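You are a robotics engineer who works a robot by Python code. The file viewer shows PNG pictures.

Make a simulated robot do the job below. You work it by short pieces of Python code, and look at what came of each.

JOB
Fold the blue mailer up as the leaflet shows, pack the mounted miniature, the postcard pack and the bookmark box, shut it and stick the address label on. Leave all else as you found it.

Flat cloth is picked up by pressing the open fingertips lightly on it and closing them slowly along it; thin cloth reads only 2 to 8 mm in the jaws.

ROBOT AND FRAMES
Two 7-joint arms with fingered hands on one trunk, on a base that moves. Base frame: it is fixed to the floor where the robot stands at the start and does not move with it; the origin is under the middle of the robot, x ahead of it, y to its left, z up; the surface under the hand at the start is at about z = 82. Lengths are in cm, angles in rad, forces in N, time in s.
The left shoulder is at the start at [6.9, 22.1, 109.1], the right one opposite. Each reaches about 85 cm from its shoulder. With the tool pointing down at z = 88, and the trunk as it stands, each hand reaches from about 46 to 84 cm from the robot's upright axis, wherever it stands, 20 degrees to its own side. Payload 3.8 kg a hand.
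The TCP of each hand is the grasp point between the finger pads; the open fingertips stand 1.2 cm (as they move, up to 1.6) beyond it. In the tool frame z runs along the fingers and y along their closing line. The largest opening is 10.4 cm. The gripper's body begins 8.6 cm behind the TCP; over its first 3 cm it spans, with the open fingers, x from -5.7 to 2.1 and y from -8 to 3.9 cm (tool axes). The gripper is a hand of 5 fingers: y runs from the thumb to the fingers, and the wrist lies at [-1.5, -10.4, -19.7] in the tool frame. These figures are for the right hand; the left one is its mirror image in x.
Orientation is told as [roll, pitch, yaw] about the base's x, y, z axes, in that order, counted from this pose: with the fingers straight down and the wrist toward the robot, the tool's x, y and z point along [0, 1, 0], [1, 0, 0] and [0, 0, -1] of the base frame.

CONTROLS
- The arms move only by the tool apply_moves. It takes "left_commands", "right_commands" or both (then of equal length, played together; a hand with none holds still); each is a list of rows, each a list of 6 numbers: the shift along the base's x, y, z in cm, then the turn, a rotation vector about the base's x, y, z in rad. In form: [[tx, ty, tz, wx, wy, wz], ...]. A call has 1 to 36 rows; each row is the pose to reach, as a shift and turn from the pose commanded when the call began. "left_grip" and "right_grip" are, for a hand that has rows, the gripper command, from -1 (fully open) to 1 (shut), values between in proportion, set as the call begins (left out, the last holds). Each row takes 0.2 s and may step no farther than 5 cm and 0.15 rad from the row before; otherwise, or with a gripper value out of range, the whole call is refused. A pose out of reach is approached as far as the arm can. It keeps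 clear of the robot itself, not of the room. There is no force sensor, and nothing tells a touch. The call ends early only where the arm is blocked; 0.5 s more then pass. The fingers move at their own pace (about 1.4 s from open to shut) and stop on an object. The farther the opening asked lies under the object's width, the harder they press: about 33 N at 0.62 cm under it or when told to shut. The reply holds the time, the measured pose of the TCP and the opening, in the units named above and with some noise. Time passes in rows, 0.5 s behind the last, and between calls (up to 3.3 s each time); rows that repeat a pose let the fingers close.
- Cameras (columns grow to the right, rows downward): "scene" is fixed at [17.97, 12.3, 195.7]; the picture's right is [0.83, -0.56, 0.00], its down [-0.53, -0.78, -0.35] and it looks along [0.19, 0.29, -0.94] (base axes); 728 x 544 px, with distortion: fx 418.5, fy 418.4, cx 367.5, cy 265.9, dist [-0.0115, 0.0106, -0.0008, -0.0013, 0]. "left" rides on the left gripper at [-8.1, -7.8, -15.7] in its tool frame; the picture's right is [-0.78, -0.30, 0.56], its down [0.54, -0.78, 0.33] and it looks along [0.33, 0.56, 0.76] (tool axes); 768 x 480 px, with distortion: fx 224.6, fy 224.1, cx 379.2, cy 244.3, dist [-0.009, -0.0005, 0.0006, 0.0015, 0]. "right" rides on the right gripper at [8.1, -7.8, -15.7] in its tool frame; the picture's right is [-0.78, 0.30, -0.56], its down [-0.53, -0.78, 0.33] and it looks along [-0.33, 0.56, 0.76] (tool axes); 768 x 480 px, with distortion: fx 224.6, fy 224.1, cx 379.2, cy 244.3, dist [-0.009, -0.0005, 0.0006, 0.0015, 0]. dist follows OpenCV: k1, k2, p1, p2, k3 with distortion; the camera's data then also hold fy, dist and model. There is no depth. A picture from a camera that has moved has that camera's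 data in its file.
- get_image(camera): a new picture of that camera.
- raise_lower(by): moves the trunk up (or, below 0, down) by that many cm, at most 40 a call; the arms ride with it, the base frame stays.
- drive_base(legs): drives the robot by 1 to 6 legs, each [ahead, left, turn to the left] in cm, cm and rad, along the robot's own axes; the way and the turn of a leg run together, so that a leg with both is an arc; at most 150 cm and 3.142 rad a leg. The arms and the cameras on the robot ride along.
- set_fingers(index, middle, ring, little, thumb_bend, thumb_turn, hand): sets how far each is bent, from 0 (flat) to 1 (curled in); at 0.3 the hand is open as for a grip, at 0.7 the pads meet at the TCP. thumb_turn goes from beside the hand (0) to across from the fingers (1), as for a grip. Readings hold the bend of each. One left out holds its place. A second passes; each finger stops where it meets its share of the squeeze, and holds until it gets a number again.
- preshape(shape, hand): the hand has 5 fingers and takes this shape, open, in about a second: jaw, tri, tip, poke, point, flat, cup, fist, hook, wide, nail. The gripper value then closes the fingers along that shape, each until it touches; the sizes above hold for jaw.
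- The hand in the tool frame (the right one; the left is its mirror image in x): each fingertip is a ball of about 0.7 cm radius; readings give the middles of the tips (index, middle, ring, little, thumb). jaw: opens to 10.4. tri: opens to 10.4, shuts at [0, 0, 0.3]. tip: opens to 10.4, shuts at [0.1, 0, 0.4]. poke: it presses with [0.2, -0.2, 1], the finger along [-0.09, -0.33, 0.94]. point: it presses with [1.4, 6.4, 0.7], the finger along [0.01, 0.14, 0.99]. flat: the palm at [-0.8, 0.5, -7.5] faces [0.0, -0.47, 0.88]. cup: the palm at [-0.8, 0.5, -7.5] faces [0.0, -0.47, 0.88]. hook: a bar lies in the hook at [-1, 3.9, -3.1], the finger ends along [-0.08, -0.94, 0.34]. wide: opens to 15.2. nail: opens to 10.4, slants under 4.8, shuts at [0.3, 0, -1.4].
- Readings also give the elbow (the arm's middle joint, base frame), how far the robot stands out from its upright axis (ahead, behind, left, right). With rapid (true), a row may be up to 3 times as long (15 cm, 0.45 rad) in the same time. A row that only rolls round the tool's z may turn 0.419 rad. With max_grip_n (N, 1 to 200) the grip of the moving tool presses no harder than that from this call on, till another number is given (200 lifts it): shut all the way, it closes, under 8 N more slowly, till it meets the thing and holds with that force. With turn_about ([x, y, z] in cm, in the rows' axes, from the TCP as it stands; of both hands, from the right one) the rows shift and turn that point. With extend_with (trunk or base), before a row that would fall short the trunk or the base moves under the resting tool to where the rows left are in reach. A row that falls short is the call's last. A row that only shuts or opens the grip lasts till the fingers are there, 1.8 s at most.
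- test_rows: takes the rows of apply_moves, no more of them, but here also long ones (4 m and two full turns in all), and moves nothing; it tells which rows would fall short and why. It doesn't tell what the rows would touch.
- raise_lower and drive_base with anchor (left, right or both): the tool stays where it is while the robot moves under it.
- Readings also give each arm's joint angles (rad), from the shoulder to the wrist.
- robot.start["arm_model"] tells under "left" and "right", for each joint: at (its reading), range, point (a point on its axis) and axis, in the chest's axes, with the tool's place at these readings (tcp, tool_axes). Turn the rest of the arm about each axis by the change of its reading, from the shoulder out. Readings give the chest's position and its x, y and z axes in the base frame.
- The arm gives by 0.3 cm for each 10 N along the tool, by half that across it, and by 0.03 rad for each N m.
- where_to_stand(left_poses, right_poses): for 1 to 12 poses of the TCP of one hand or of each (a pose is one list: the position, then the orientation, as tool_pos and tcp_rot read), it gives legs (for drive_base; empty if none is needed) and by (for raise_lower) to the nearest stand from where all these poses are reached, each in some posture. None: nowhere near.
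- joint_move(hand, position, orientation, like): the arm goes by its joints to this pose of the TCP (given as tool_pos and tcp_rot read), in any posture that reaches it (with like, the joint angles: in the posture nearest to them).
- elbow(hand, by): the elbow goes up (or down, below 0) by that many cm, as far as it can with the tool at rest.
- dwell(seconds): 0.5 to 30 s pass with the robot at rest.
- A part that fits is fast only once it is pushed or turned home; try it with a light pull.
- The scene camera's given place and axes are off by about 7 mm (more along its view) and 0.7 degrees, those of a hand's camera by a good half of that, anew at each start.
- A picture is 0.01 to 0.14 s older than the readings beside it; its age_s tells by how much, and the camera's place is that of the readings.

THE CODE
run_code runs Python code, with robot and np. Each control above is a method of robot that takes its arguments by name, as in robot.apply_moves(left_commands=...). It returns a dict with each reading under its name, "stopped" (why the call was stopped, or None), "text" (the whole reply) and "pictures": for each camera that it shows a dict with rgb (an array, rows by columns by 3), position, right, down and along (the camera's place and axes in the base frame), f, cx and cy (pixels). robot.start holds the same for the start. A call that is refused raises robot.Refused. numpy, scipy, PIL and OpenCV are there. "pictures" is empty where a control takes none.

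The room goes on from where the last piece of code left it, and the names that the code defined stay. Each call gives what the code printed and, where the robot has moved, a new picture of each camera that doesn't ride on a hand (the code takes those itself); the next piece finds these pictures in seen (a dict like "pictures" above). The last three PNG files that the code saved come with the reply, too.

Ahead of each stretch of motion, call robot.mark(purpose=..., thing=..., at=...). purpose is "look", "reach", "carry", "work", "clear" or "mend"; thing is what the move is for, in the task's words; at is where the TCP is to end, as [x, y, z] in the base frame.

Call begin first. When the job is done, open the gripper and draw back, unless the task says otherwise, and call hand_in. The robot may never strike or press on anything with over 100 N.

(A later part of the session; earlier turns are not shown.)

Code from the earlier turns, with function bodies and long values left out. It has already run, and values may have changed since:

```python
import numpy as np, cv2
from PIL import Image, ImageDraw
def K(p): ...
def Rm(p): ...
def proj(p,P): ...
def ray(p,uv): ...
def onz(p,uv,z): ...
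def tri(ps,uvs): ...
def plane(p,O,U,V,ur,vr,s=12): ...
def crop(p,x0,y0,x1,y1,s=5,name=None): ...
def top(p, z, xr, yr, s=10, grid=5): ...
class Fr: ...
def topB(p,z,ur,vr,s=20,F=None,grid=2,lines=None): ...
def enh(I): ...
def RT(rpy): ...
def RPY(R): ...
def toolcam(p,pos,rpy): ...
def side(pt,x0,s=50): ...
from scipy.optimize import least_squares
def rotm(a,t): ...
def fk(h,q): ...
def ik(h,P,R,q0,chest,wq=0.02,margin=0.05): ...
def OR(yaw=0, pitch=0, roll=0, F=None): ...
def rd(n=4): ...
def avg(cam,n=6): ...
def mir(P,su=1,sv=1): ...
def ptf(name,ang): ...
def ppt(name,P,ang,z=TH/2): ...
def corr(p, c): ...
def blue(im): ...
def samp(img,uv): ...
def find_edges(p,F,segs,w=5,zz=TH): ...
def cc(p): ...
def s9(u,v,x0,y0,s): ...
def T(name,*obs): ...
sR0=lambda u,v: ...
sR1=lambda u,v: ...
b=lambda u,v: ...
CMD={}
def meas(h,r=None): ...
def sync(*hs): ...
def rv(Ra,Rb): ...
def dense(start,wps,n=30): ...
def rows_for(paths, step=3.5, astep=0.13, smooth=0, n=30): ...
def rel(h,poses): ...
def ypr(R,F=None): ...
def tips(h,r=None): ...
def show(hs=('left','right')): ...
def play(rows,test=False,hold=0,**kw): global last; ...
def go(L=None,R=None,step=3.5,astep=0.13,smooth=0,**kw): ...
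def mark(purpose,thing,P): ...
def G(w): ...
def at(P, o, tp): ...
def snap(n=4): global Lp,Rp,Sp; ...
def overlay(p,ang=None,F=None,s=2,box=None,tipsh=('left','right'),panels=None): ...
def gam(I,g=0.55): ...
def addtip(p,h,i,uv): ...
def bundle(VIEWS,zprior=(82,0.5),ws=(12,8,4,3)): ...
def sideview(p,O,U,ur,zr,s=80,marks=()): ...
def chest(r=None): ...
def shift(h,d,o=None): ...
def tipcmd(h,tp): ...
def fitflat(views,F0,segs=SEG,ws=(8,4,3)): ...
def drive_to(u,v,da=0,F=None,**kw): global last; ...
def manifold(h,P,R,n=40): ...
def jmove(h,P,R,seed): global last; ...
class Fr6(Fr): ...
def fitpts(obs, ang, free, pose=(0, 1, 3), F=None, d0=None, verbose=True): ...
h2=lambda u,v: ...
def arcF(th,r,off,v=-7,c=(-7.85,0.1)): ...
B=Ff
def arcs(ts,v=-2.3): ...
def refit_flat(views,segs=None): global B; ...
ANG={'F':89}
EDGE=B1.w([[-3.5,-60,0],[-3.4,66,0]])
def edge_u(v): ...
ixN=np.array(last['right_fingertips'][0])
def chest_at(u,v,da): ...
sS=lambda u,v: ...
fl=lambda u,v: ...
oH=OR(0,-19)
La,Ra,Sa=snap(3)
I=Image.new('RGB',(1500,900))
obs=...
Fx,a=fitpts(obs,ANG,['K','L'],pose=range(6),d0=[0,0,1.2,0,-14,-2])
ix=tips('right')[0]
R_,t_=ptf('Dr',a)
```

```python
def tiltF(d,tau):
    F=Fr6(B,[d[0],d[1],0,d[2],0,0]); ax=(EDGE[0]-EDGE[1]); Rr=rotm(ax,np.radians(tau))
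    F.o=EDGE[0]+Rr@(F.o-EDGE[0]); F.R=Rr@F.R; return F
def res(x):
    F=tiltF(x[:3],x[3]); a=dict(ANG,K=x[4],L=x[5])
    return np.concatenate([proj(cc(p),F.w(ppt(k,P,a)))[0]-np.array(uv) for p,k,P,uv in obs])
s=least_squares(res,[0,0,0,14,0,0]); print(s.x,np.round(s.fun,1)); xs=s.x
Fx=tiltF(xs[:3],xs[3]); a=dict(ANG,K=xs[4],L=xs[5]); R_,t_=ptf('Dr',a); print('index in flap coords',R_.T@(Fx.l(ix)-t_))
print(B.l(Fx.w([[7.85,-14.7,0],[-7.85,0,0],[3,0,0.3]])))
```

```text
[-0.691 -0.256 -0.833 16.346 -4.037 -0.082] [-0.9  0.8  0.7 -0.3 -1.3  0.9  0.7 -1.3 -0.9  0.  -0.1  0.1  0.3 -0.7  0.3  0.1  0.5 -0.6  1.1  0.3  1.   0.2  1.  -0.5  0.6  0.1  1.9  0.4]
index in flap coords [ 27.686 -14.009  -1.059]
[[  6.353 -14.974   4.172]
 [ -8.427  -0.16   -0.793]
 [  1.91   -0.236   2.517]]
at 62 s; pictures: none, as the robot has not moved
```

```python
Ft=Fr6(B,[xs[0],xs[1],0,xs[2],0,0]); B=Fr(Ft.o[0],Ft.o[1],Ft.a,B.o[2])
def arcK(ph,r,off=-0.85,v=-14.2):
    t=np.radians(ph); return np.array([7.85+r*np.cos(t)-off*np.sin(t),v,0.1+r*np.sin(t)+off*np.cos(t)])
p=tipcmd('right',ixN); print(p,arcK(25,19.2))
oP=OR(-90,2.2,20); oH=CMD['right'][1]
Lw=[shift('left',[0.3,0,3.0]),([0.5,12,6.0],OR(-85,8,12)),([2.2,0,5.0],oP)]
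Rw=[at(p,oH,ixN),at(p+[-0.3,0,-0.05],oH,ixN),at(p+[-0.55,0,-0.1],oH,ixN)]
mark('reach','blue mailer base',[2.5,0,5])
go(Lw,Rw,step=[1.2,3.5,3.5],smooth=5); show()
La,Ra,Sa=snap(3)
gam(overlay(La,None,s=2),0.8).save('a.png');gam(overlay(Ra,None,s=2),0.8).save('b.png')
```

```text
[ 26.948 -14.054   7.3  ] [ 25.61  -14.2     7.444]
["left joints allow a turn about the tool's z of: [3.142, -2.269]", "right joints allow a turn about the tool's z of: [1.047, -1.047]"]
left: tcp [ 1.99 -0.32  4.97] ypr [-89.8   2.3  20.2] dev [-0.21 -0.32 -0.03] [-0.002 -0.003  0.003] w 6.88 idx [ 1.58 -4.51  4.57] mid [ 3.22 -4.57  5.16] thumb [2.03 3.98 4.52]
   bend [0.43, 0.43, 0.43, 0.43, 0.43, 0.99] q [0.834, 0.497, -0.817, 2.087, 0.963, -1.3, -0.572] elbow [-19.  36.  10.]
right: tcp [ 22.89 -14.1    7.11] ypr [  0.9 -19.1   0.1] dev [-0.06  0.08 -0.26] [0.001 0.001 0.   ] w 5.38 idx [ 26.34 -13.97   6.94] mid [ 23.99 -14.98  11.65] thumb [ 19.86 -14.14   9.2 ]
   bend [0.55, 0.93, 0.95, 0.96, 0.38, 1.0] q [1.337, 0.365, -0.787, 1.103, 0.777, -1.618, 0.44] elbow [ -9. -28.  20.]
at 65 s; pictures: scene, a.png, b.png
```

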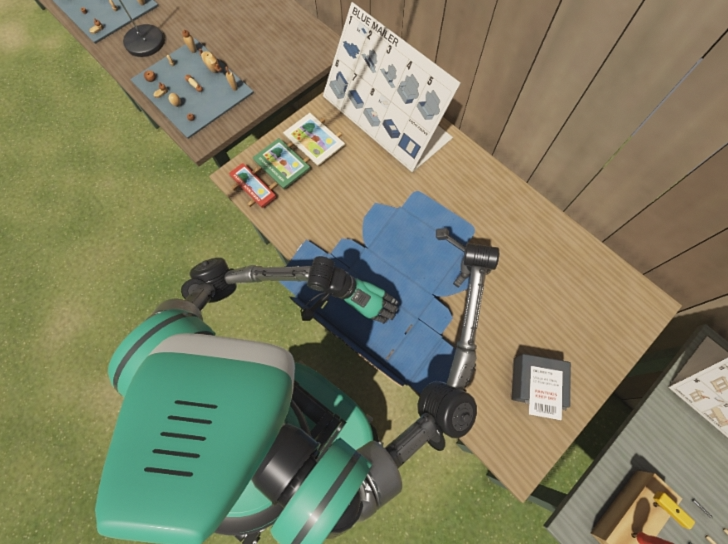

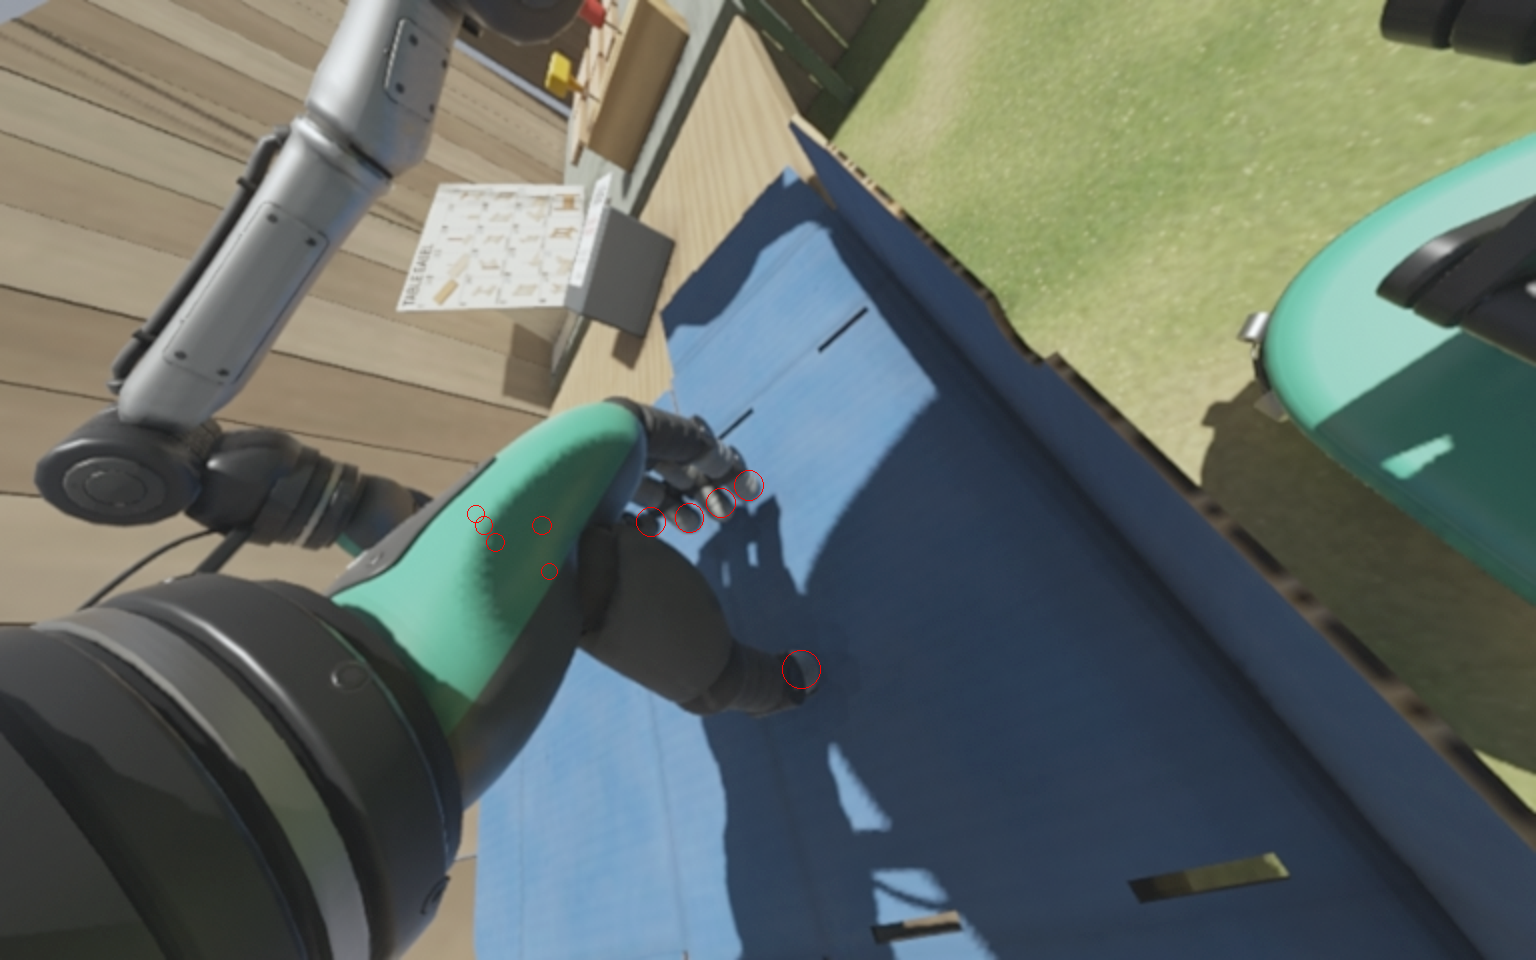

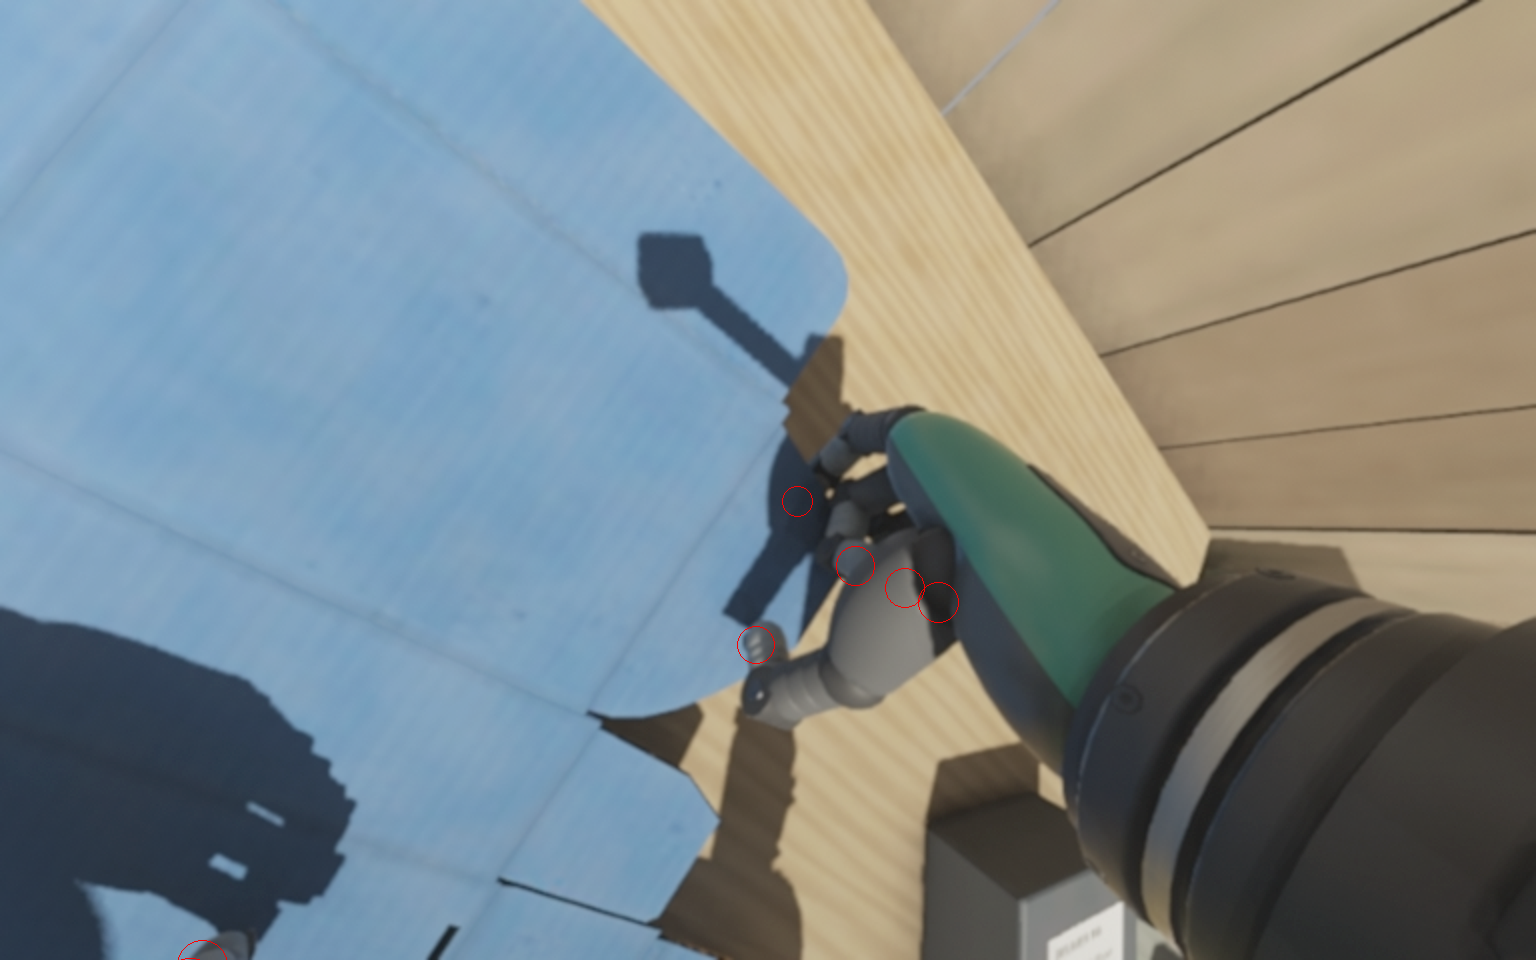

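```python
o=B.w([-0.4,0,0]); B=Fr(o[0],o[1],B.a-np.radians(0.3),B.o[2])
def hk(ph): return at(arcK(ph,float(np.interp(ph,[25,45,80],[19.6,19.35,19.15])),float(np.interp(ph,[25,50],[-1.05,-0.85])),v=-13.8),OR(0,float(np.interp(ph,[25,80],[-19,-12]))),ixN)
p=tipcmd('right',ixN); print(p,arcK(25,19.6,-1.05))
Lw=[([2.9,0,3.9],oP),([3.3,0,1.4],oP),([3.3,0,0.65],oP)]
Rw=[at(p,oH,ixN),hk(25),hk(28)]
mark('work','blue mailer back wall',hk(45)[0])
go(Lw,Rw,step=[1,0.7,0.5])
go(None,[hk(t) for t in range(32,49,4)],step=1.6); show()
La,Ra,Sa=snap(3); A=dict(ANG,K=37,L=17,Dr=8)
gam(overlay(La,A,s=2),0.8).save('a.png');gam(overlay(Ra,A,s=2),0.8).save('b.png')
```

```text
[ 26.871 -13.913   7.2  ] [ 26.057 -14.2     7.432]
["left joints allow a turn about the tool's z of: [3.142, -1.92]", "right joints allow a turn about the tool's z of: [1.222, -1.222]"]
["right joints allow a turn about the tool's z of: [1.571, -1.571]"]
left: tcp [ 3.13 -0.3   1.42] ypr [-89.5   1.5  20.5] dev [-0.17 -0.3   0.77] [ 0.011 -0.008  0.003] w 6.84 idx [ 2.67 -4.51  0.98] mid [ 4.38 -4.54  1.56] thumb [3.28 4.05 0.98]
   bend [0.43, 0.43, 0.43, 0.43, 0.44, 0.99] q [0.792, 0.506, -0.85, 2.037, 0.923, -1.23, -0.625] elbow [-20.  36.   9.]
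right: tcp [ 17.78 -13.97  13.61] ypr [  0.1 -16.3   0.3] dev [-0.2  -0.09 -0.27] [0.005 0.004 0.   ] w 5.41 idx [ 21.36 -14.02  13.4 ] mid [ 18.65 -14.88  18.2 ] thumb [ 14.65 -13.97  15.55]
   bend [0.55, 0.93, 0.95, 0.96, 0.38, 1.0] q [1.311, 0.503, -0.735, 1.487, 0.838, -1.806, 0.614] elbow [-11. -32.  20.]
at 69 s; pictures: scene, a.png, b.png
```

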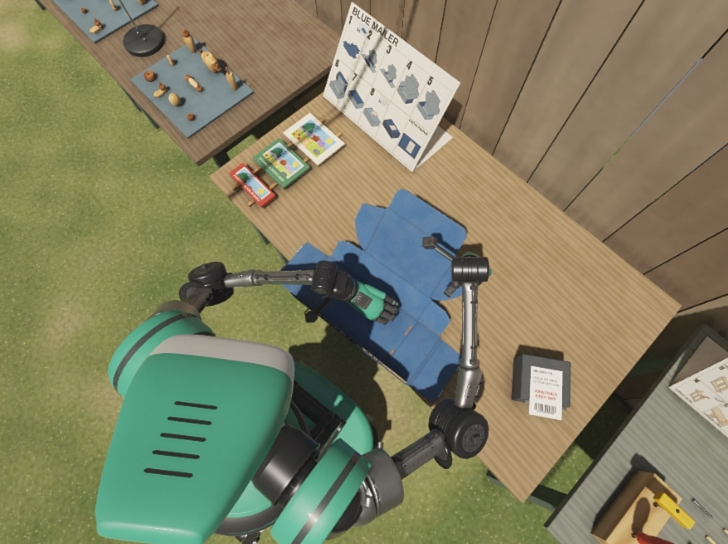

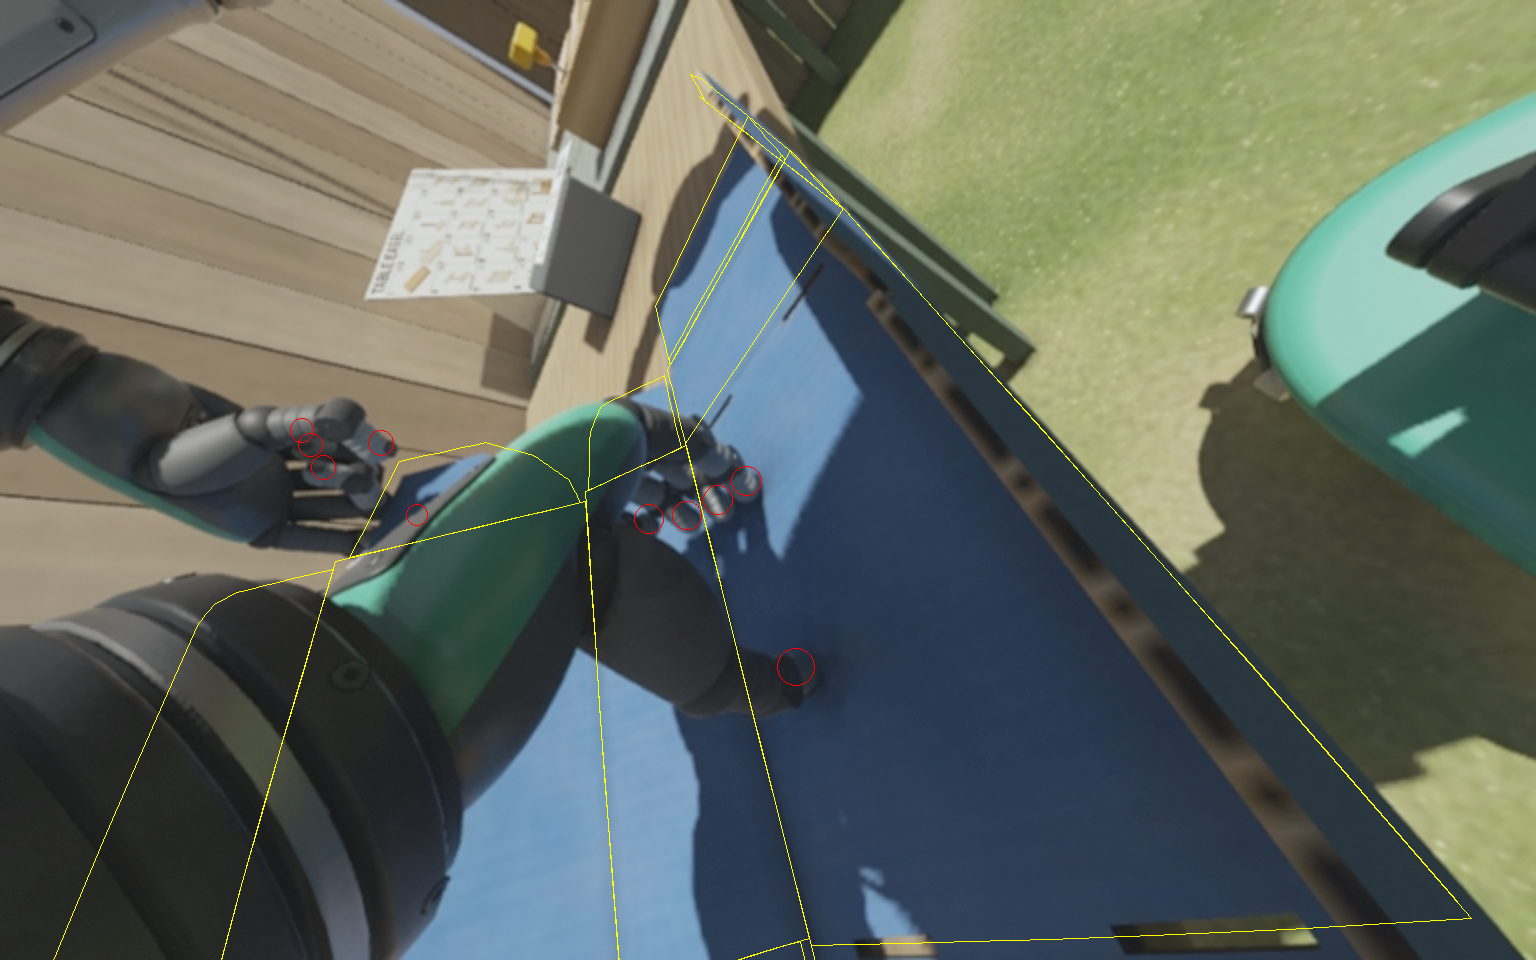

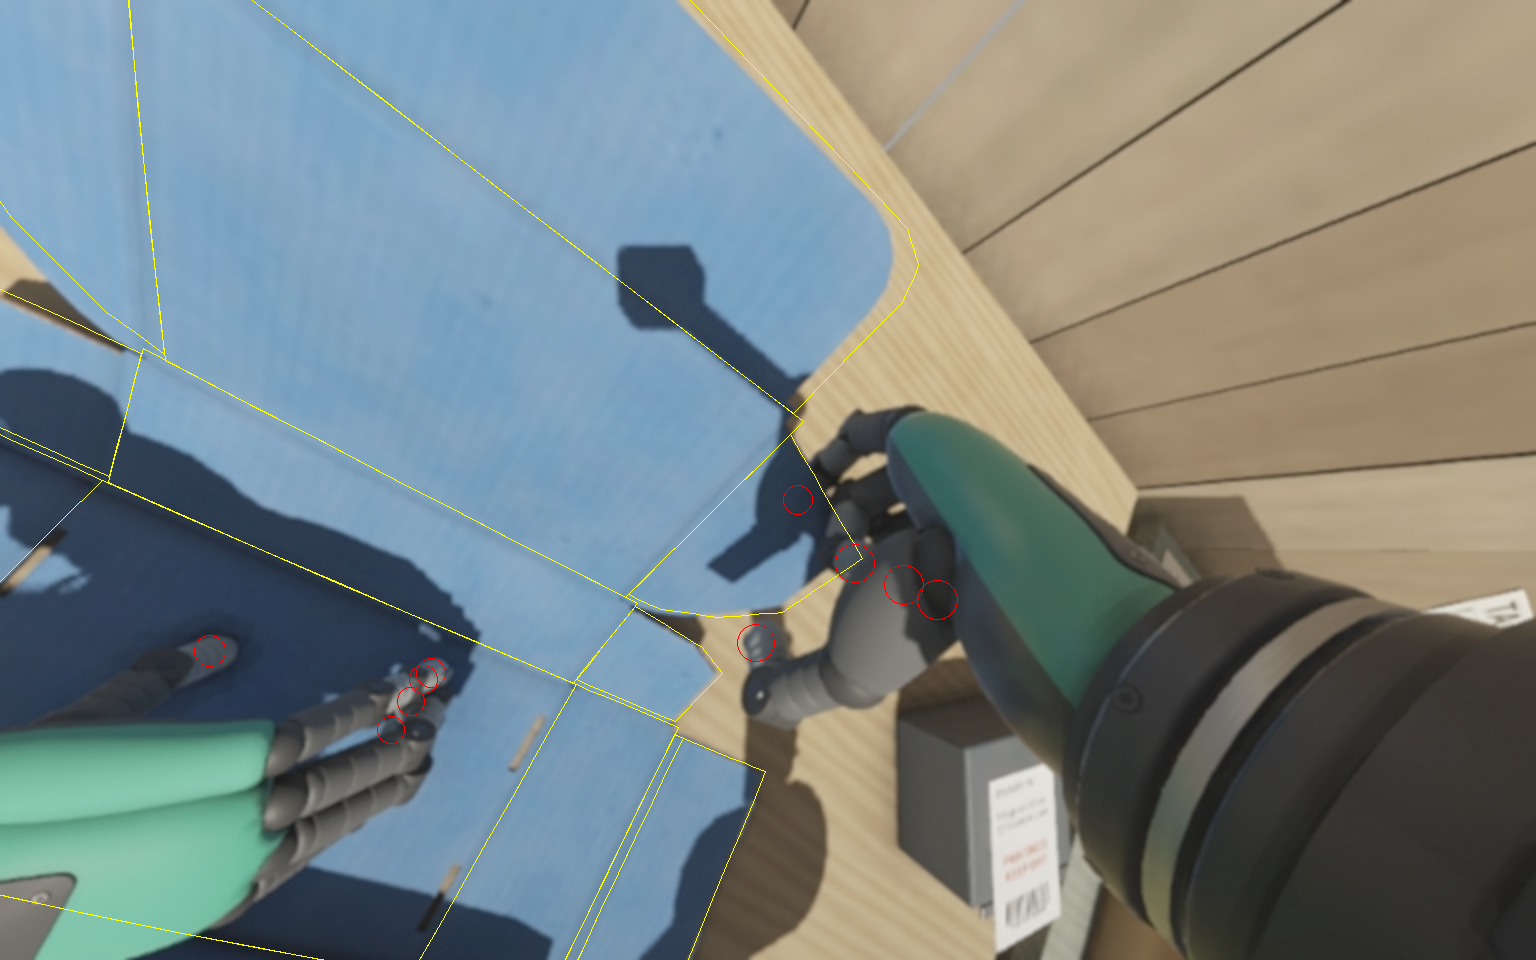

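```python
obs=[(Ra,'Dr',(29.8,-11.05),h2(783,426)),(Ra,'L',(15.35,-11.05),h2(627,600)),(Ra,'Ker',(13.55,-19.2),h2(719,678)),(Ra,'K',(15.35,11.85),h2(124,351)),(Ra,'base',(4.15,-11.52),h2(527,743)),(Ra,'base',(-4.15,-11.52),h2(440,898)),(Ra,'base',(5.8,11.52),h2(62,535)),(Ra,'Ir',(7.35,-27.6),h2(763,771))]
fitpts(obs,A,['K','L'])
def hk(ph): return at(arcK(ph,float(np.interp(ph,[25,45,80,110],[19.6,19.35,19.0,18.8])),-0.85,v=-13.8),OR(0,float(np.interp(ph,[25,80,110],[-19,-12,-6]))),ixN)
Rw=[hk(t) for t in range(52,97,4)]
r=go(None,Rw,step=1.8,test=True)
if 'every row' in r['text']:
    mark('work','blue mailer back wall',Rw[-1][0])
    go(None,Rw,step=1.8); show()
    La,Ra,Sa=snap(3); A=dict(ANG,K=76,L=32,Dr=8)
    gam(overlay(La,A,s=2),0.8).save('a.png');gam(overlay(Ra,A,s=2),0.8).save('b.png')
```

```text
pose [-0.34  0.13  0.    0.57  0.    0.  ] {'K': 37.7, 'L': 13.4} res [-0.5 -0.  -4.   0.1 -0.6 -1.7 -0.1  1.1  1.   0.5  0.5  0.8  1.  -1.9 -0.   0.5]
9 rows: every row is in reach
right fingertips at the last pose, as now bent (base frame): [[42.7, 24.6, 100.9], [40.0, 22.8, 105.3], [40.3, 21.3, 106.1], [40.6, 20.2, 106.8], [36.2, 22.6, 102.2]]
["right joints allow a turn about the tool's z of: [2.443, -3.665]"]
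left: tcp [ 3.17 -0.29  1.43] ypr [-89.7   1.7  20.6] dev [-0.13 -0.29  0.78] [ 0.008 -0.011  0.   ] w 6.83 idx [ 2.88 -4.58  0.97] mid [ 4.41 -4.54  1.59] thumb [3.19 4.01 1.08]
   bend [0.43, 0.43, 0.43, 0.43, 0.45, 0.99] q [0.796, 0.508, -0.846, 2.039, 0.929, -1.23, -0.63] elbow [-19.  36.   9.]
right: tcp [  3.23 -13.76  18.33] ypr [-0.1 -8.6  0.2] dev [-0.08  0.12 -0.21] [ 0.003 -0.004 -0.003] w 5.42 idx [  6.8  -13.82  18.6 ] mid [  3.46 -14.67  22.99] thumb [ -0.14 -13.75  19.83]
   bend [0.55, 0.93, 0.95, 0.96, 0.38, 1.0] q [1.407, 0.929, -0.869, 2.201, 1.173, -1.824, 1.068] elbow [-16. -42.  25.]
at 71 s; pictures: scene, a.png, b.png
```

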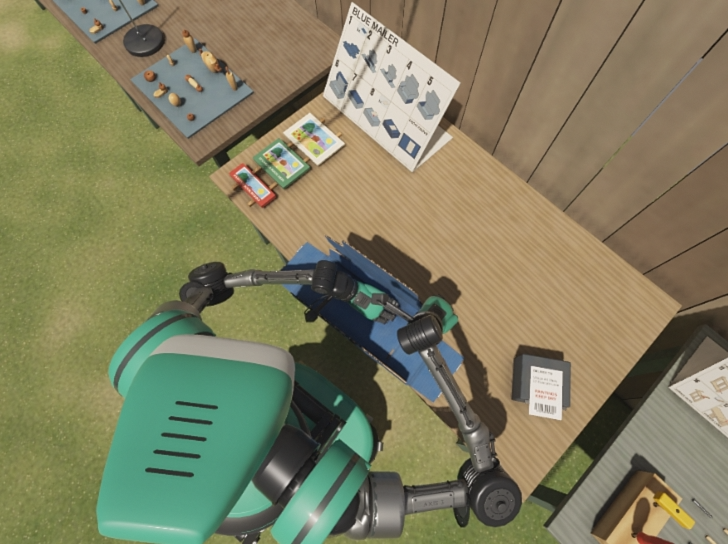

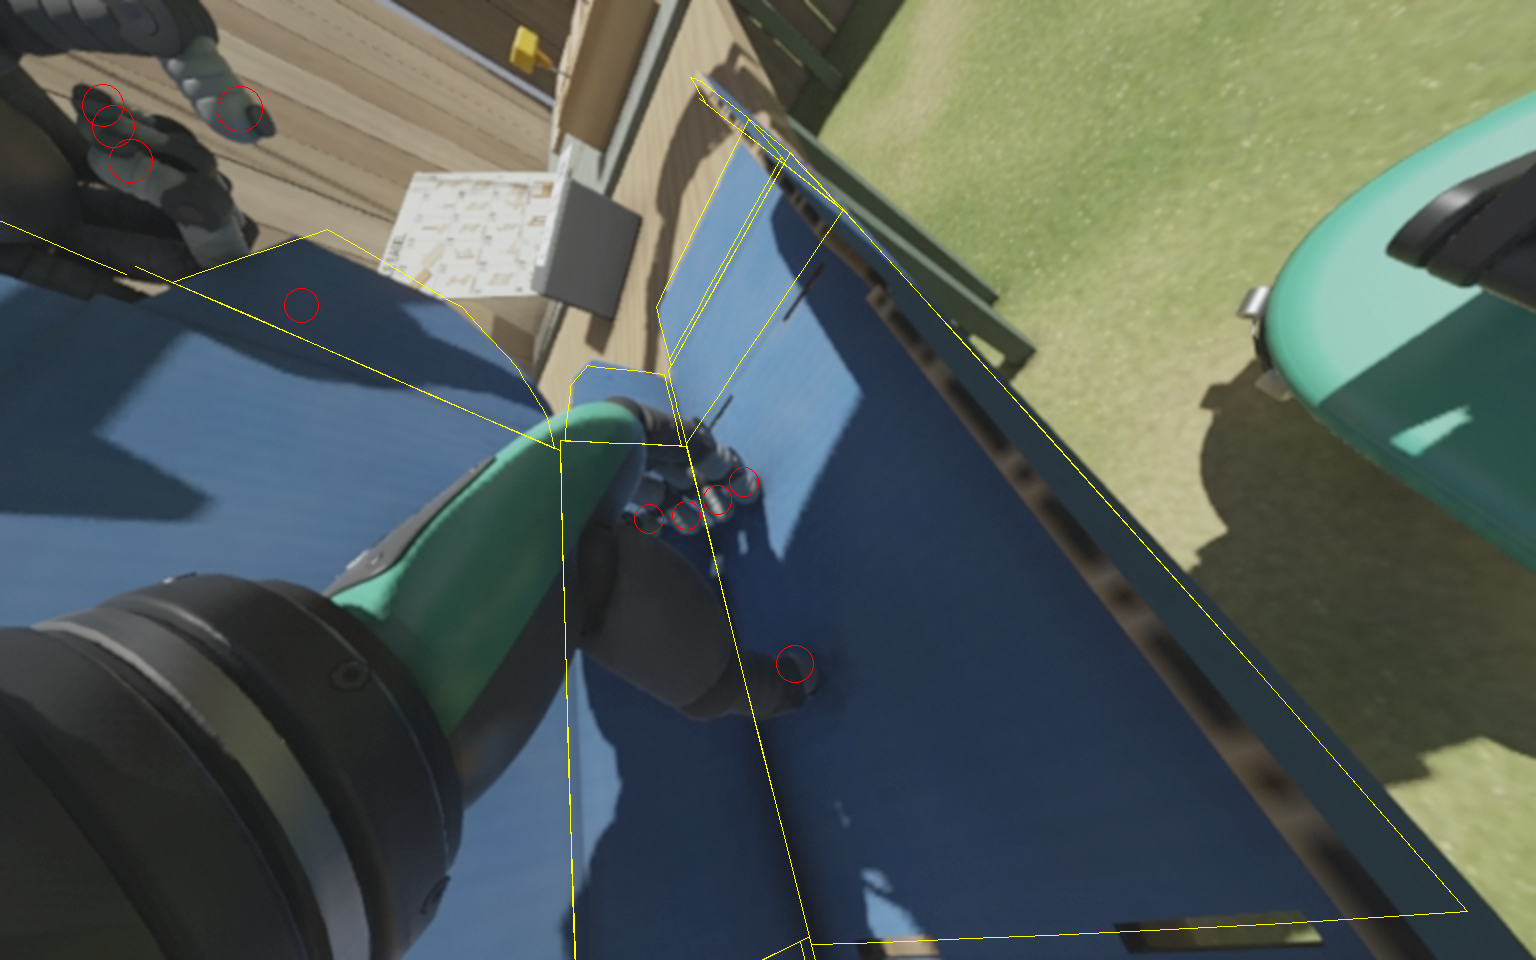

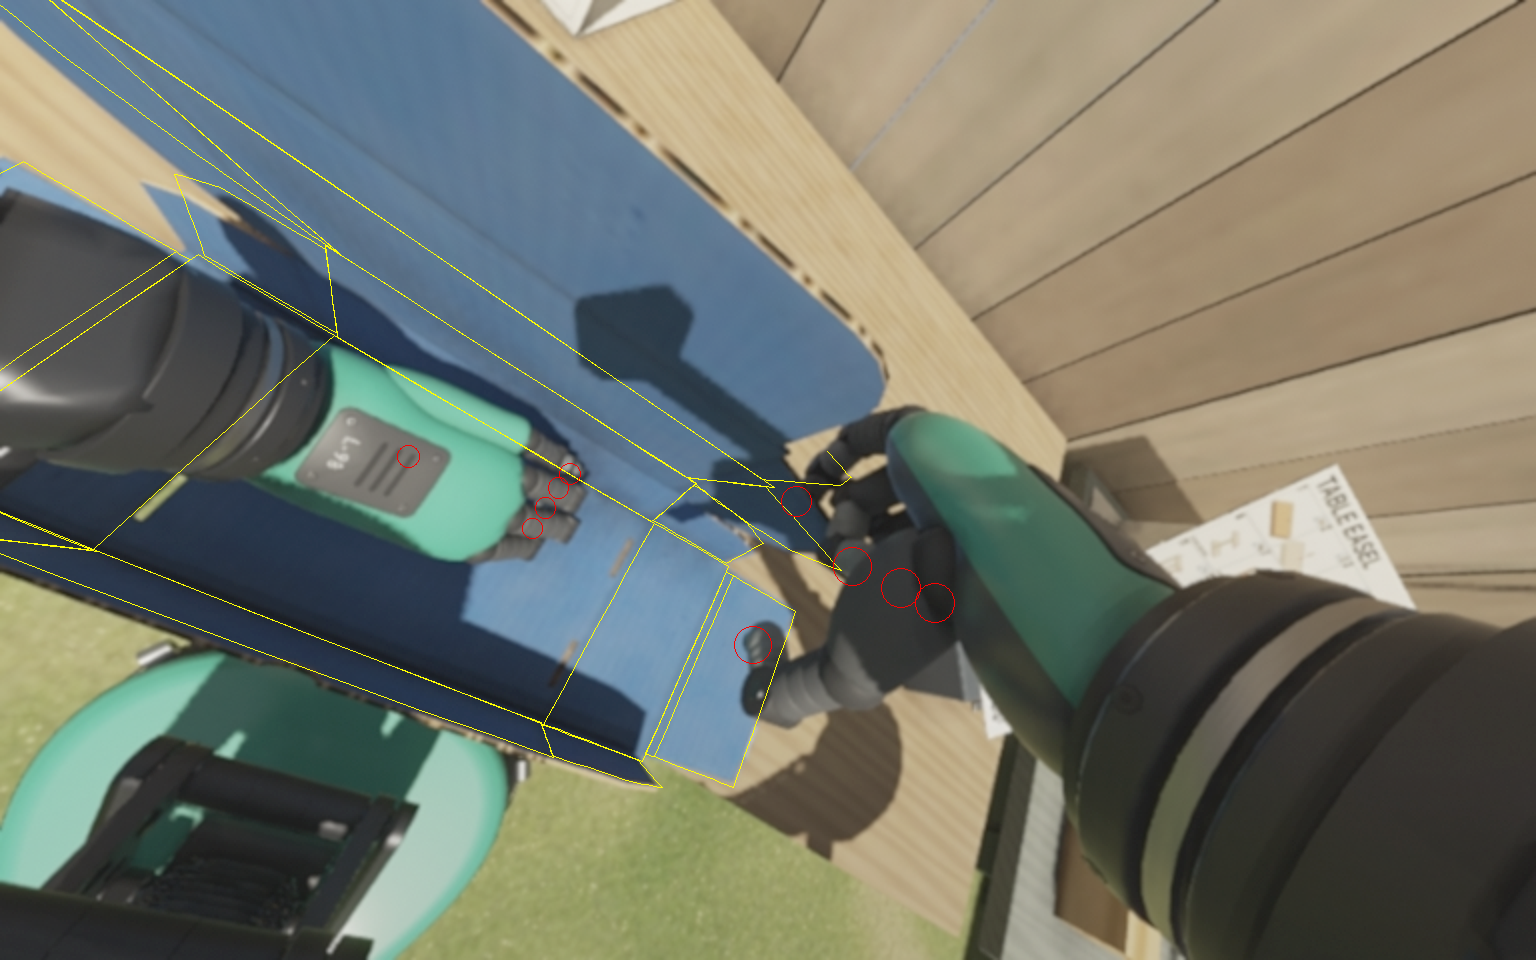

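```python
obs=[(Ra,'L',(30.6,-11.05),h2(783,444)),(La,'Dr',(27.4,-17.6),h2(302,238)),(La,'Dr',(29.8,-11.05),h2(152,295)),(Ra,'Kel',(13.55,19.2),h2(143,182)),(La,'Ker',(13.55,-19.2),h2(592,360)),(Ra,'base',(4.15,-11.52),h2(622,557)),(Ra,'base',(-4.15,-11.52),h2(564,664)),(Ra,'base',(-5.8,11.52),h2(139,517)),(Ra,'Ir',(7.35,-27.6),h2(797,611))]
Fx,a=fitpts(obs,A,['K','L','Dr']); B=Fr(Fx.o[0],Fx.o[1],Fx.a,B.o[2])
print(edge_u(24))
oP2=OR(-38,2)
Rw=[hk(t) for t in range(92,49,-6)]
mark('reach','blue mailer left side panel',[3.8,24.2,1])
go(None,Rw,step=3.0)
Lw=[([2.5,1,3.8],oP),([2.0,15,5],OR(-70,5,8)),([3.6,24.2,3],oP2),([3.8,24.2,1.5],oP2),([3.8,24.2,0.55],oP2)]
r=go(Lw,None,step=[2,3.5,3.5,1.2,0.5],smooth=5,test=True)
if 'every row' in r['text']:
    go(Lw,None,step=[2,3.5,3.5,1.2,0.5],smooth=5,left_grip=G(4)); show()
    La,Ra,Sa=snap(3); A=dict(ANG,K=48,L=2,Dr=0)
    gam(overlay(La,A,s=2),0.8).save('a.png');gam(overlay(Ra,A,s=2),0.8).save('b.png')
```

```text
pose [0.   0.26 0.   0.45 0.   0.  ] {'K': 86.2, 'L': 13.7, 'Dr': 5.9} res [ 1.8  7.7  0.4  0.1 -5.3  1.6  0.5 -1.5 -1.4 -0.8  0.5  0.2  0.3 -0.3 -0.6  1.  -1.5 -1.4]
-1.0371031866152371
["right joints allow a turn about the tool's z of: [1.571, -1.745]"]
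14 rows: every row is in reach
left fingertips at the last pose, as now bent (base frame): [[31.9, 58.0, 82.4], [32.4, 59.6, 82.4], [33.1, 61.2, 82.8], [33.6, 62.5, 84.1], [24.1, 61.5, 82.2]]
["left joints allow a turn about the tool's z of: [3.316, -1.396]"]
left: tcp [ 3.61 24.17  1.39] ypr [-37.8   1.5   0.2] dev [-0.19 -0.03  0.84] [0.009 0.005 0.004] w 4.07 idx [ 5.34 22.03  1.02] mid [ 6.43 23.3   1.07] thumb [ 1.39 25.89  1.02]
   bend [0.55, 0.55, 0.54, 0.54, 0.54, 1.0] q [0.314, 1.065, -0.243, 2.171, 1.119, -1.11, -0.023] elbow [-32.  49.  15.]
right: tcp [ 17.33 -13.72  14.31] ypr [  0.2 -15.9  -0. ] dev [-0.13  0.16 -0.01] [-0.     0.002  0.003] w 5.37 idx [ 20.88 -13.69  14.28] mid [ 18.22 -14.61  18.99] thumb [ 14.19 -13.72  16.23]
   bend [0.55, 0.93, 0.95, 0.96, 0.38, 1.0] q [1.484, 0.614, -1.002, 1.506, 1.051, -1.689, 0.719] elbow [-11. -35.  24.]
at 76 s; pictures: scene, a.png, b.png
```

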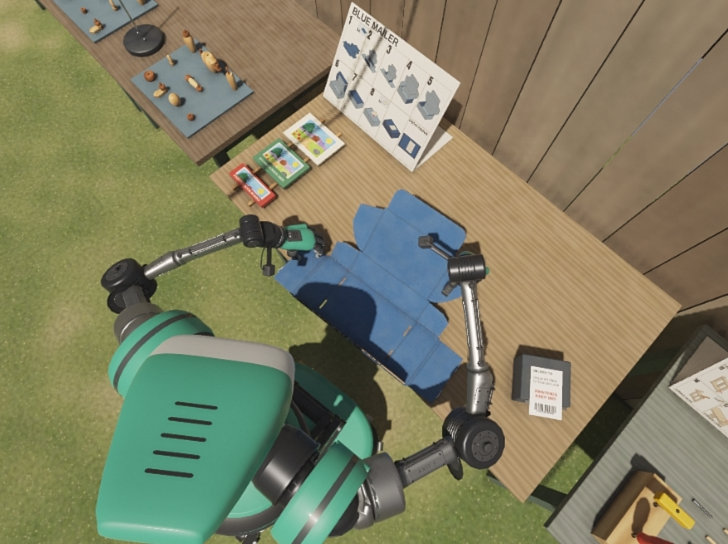

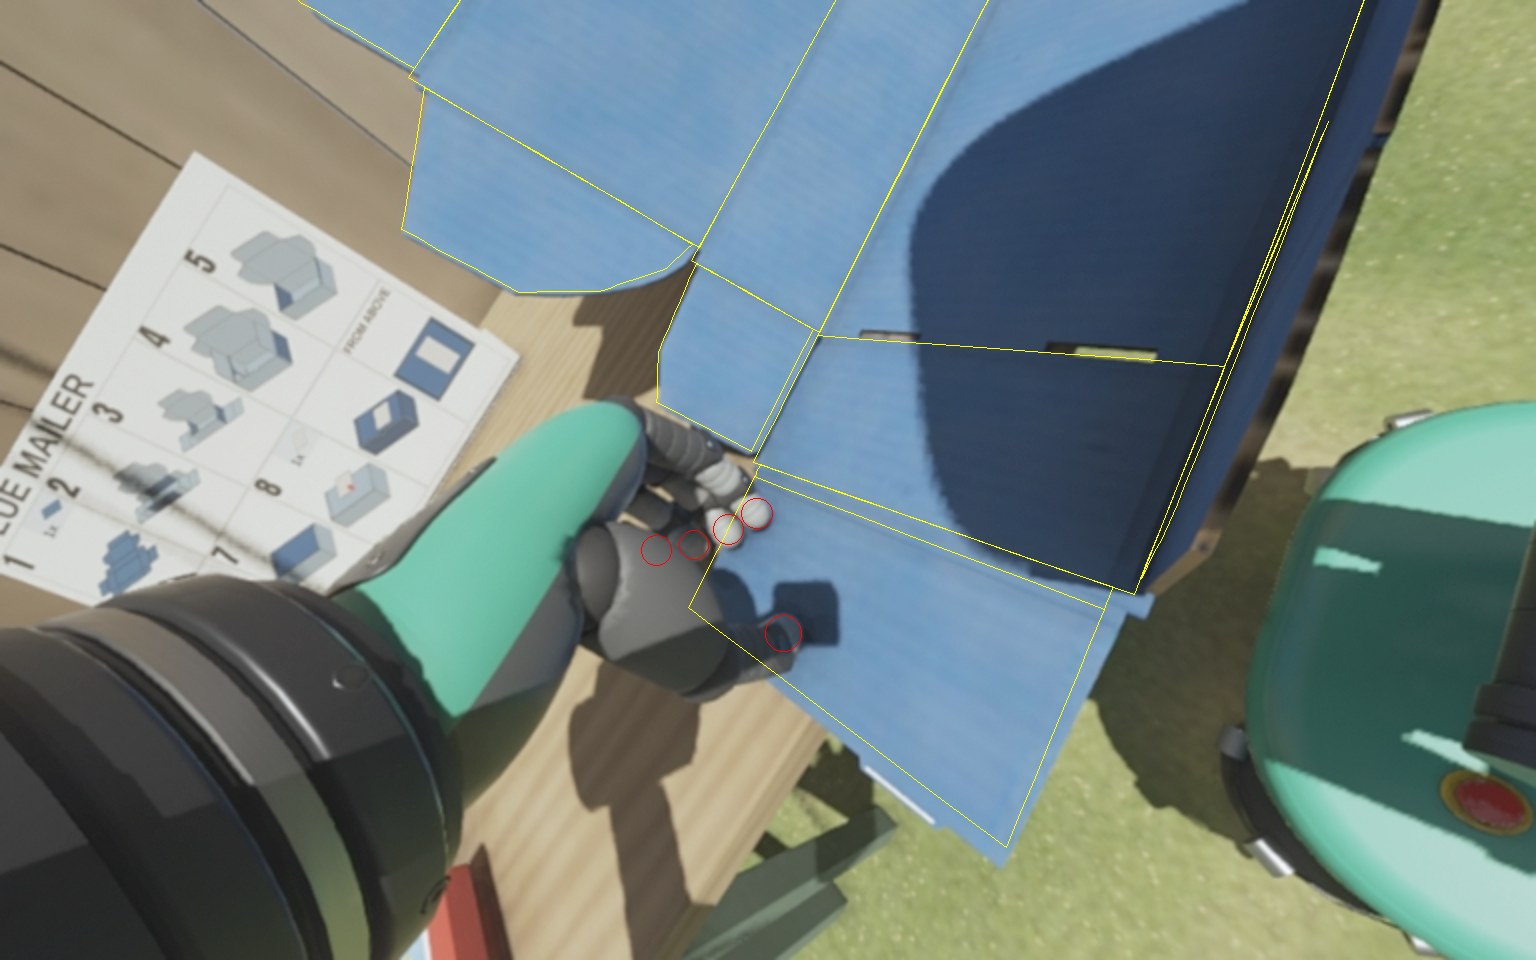

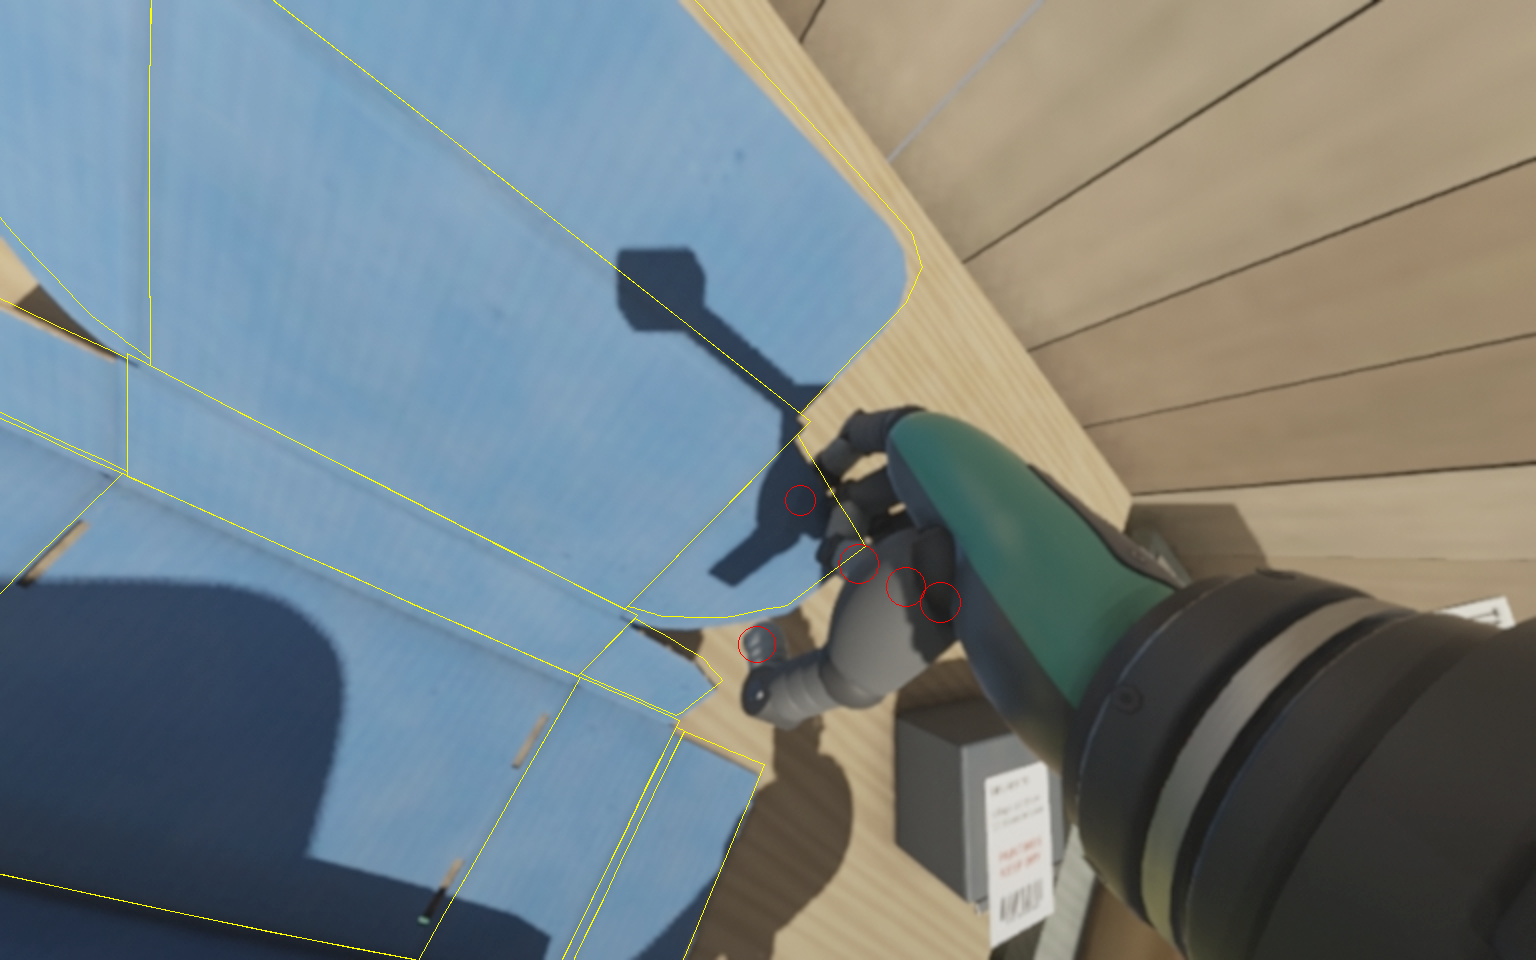

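```python
o=B.w([-0.35,0,0]); B=Fr(o[0],o[1],B.a,B.o[2])
def hk(ph): return at(arcK(ph,float(np.interp(ph,[50,80,110,150],[19.5,19.15,19.0,18.9])),-0.85,v=-14.0),OR(0,float(np.interp(ph,[50,80,110,150],[-16,-13,-14,-20]))),ixN)
r=go(None,[hk(t) for t in range(54,149,4)],step=1.8,test=True)
if 'every row' in r['text']:
    Rw=[hk(t) for t in range(54,119,4)]
    mark('work','blue mailer back wall',hk(146)[0])
    go(None,Rw,step=1.8); show()
    La,Ra,Sa=snap(3); A=dict(ANG,K=106,L=16,Dr=6)
    gam(overlay(La,A,s=2),0.8).save('a.png');gam(overlay(Ra,A,s=2),0.8).save('b.png')
```

```text
18 rows: right hand would fall short: row 16, 17, 18 (row 16: joint 4 at its end (1 is at the shoulder); short by 0.6 cm and 0.0 rad; the last pose is in reach with the trunk moved by 10.0 cm; with extend_with the robot looks for a place from which the rows are in reach)
right fingertips at the last pose, as now bent (base frame): [[29.1, 20.3, 93.4], [27.1, 18.8, 98.2], [27.6, 17.2, 99.0], [28.1, 16.2, 99.7], [22.9, 18.3, 95.8]]
at 76 s; pictures: scene
```

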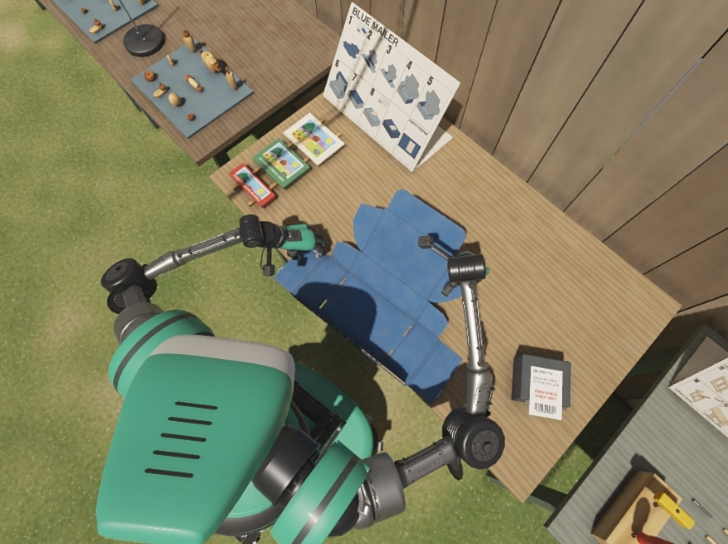

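```python
def hk(ph): return at(arcK(ph,float(np.interp(ph,[50,80,110,150],[19.5,19.15,19.0,18.9])),-0.85,v=-14.0),OR(0,float(np.interp(ph,[50,80,105,150],[-16,-13,-14,-33]))),ixN)
r=go(None,[hk(t) for t in range(54,151,4)],step=1.8,test=True)
if 'every row' in r['text']:
    Rw=[hk(t) for t in range(54,119,4)]
    mark('work','blue mailer back wall',hk(146)[0])
    go(None,Rw,step=1.8); show()
    La,Ra,Sa=snap(3); A=dict(ANG,K=106,L=16,Dr=6)
    gam(overlay(La,A,s=2),0.8).save('a.png');gam(overlay(Ra,A,s=2),0.8).save('b.png')
```

```text
19 rows: every row is in reach
right fingertips at the last pose, as now bent (base frame): [[28.4, 20.1, 92.3], [27.5, 18.9, 97.5], [28.2, 17.4, 98.3], [28.8, 16.5, 98.9], [22.9, 18.3, 96.1]]
["right joints allow a turn about the tool's z of: [2.269, -3.665]"]
left: tcp [ 3.97 24.13  1.44] ypr [-37.8   1.5   0.2] dev [-0.18 -0.07  0.89] [0.008 0.005 0.003] w 3.96 idx [ 5.7  22.    1.07] mid [ 6.79 23.26  1.11] thumb [ 1.75 25.86  1.07]
   bend [0.55, 0.55, 0.54, 0.54, 0.55, 1.0] q [0.319, 1.065, -0.244, 2.171, 1.119, -1.114, -0.021] elbow [-31.  49.  15.]
right: tcp [ -3.83 -13.91  17.31] ypr [ -0.  -19.6  -0. ] dev [-0.08  0.17 -0.15] [ 0.     0.002 -0.   ] w 5.37 idx [ -0.38 -13.98  17.2 ] mid [ -2.57 -14.77  21.91] thumb [ -6.85 -13.9   19.42]
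   bend [0.55, 0.93, 0.95, 0.96, 0.38, 1.0] q [1.499, 1.019, -0.962, 2.309, 1.442, -1.852, 1.194] elbow [-18. -43.  27.]
at 80 s; pictures: scene, a.png, b.png
```

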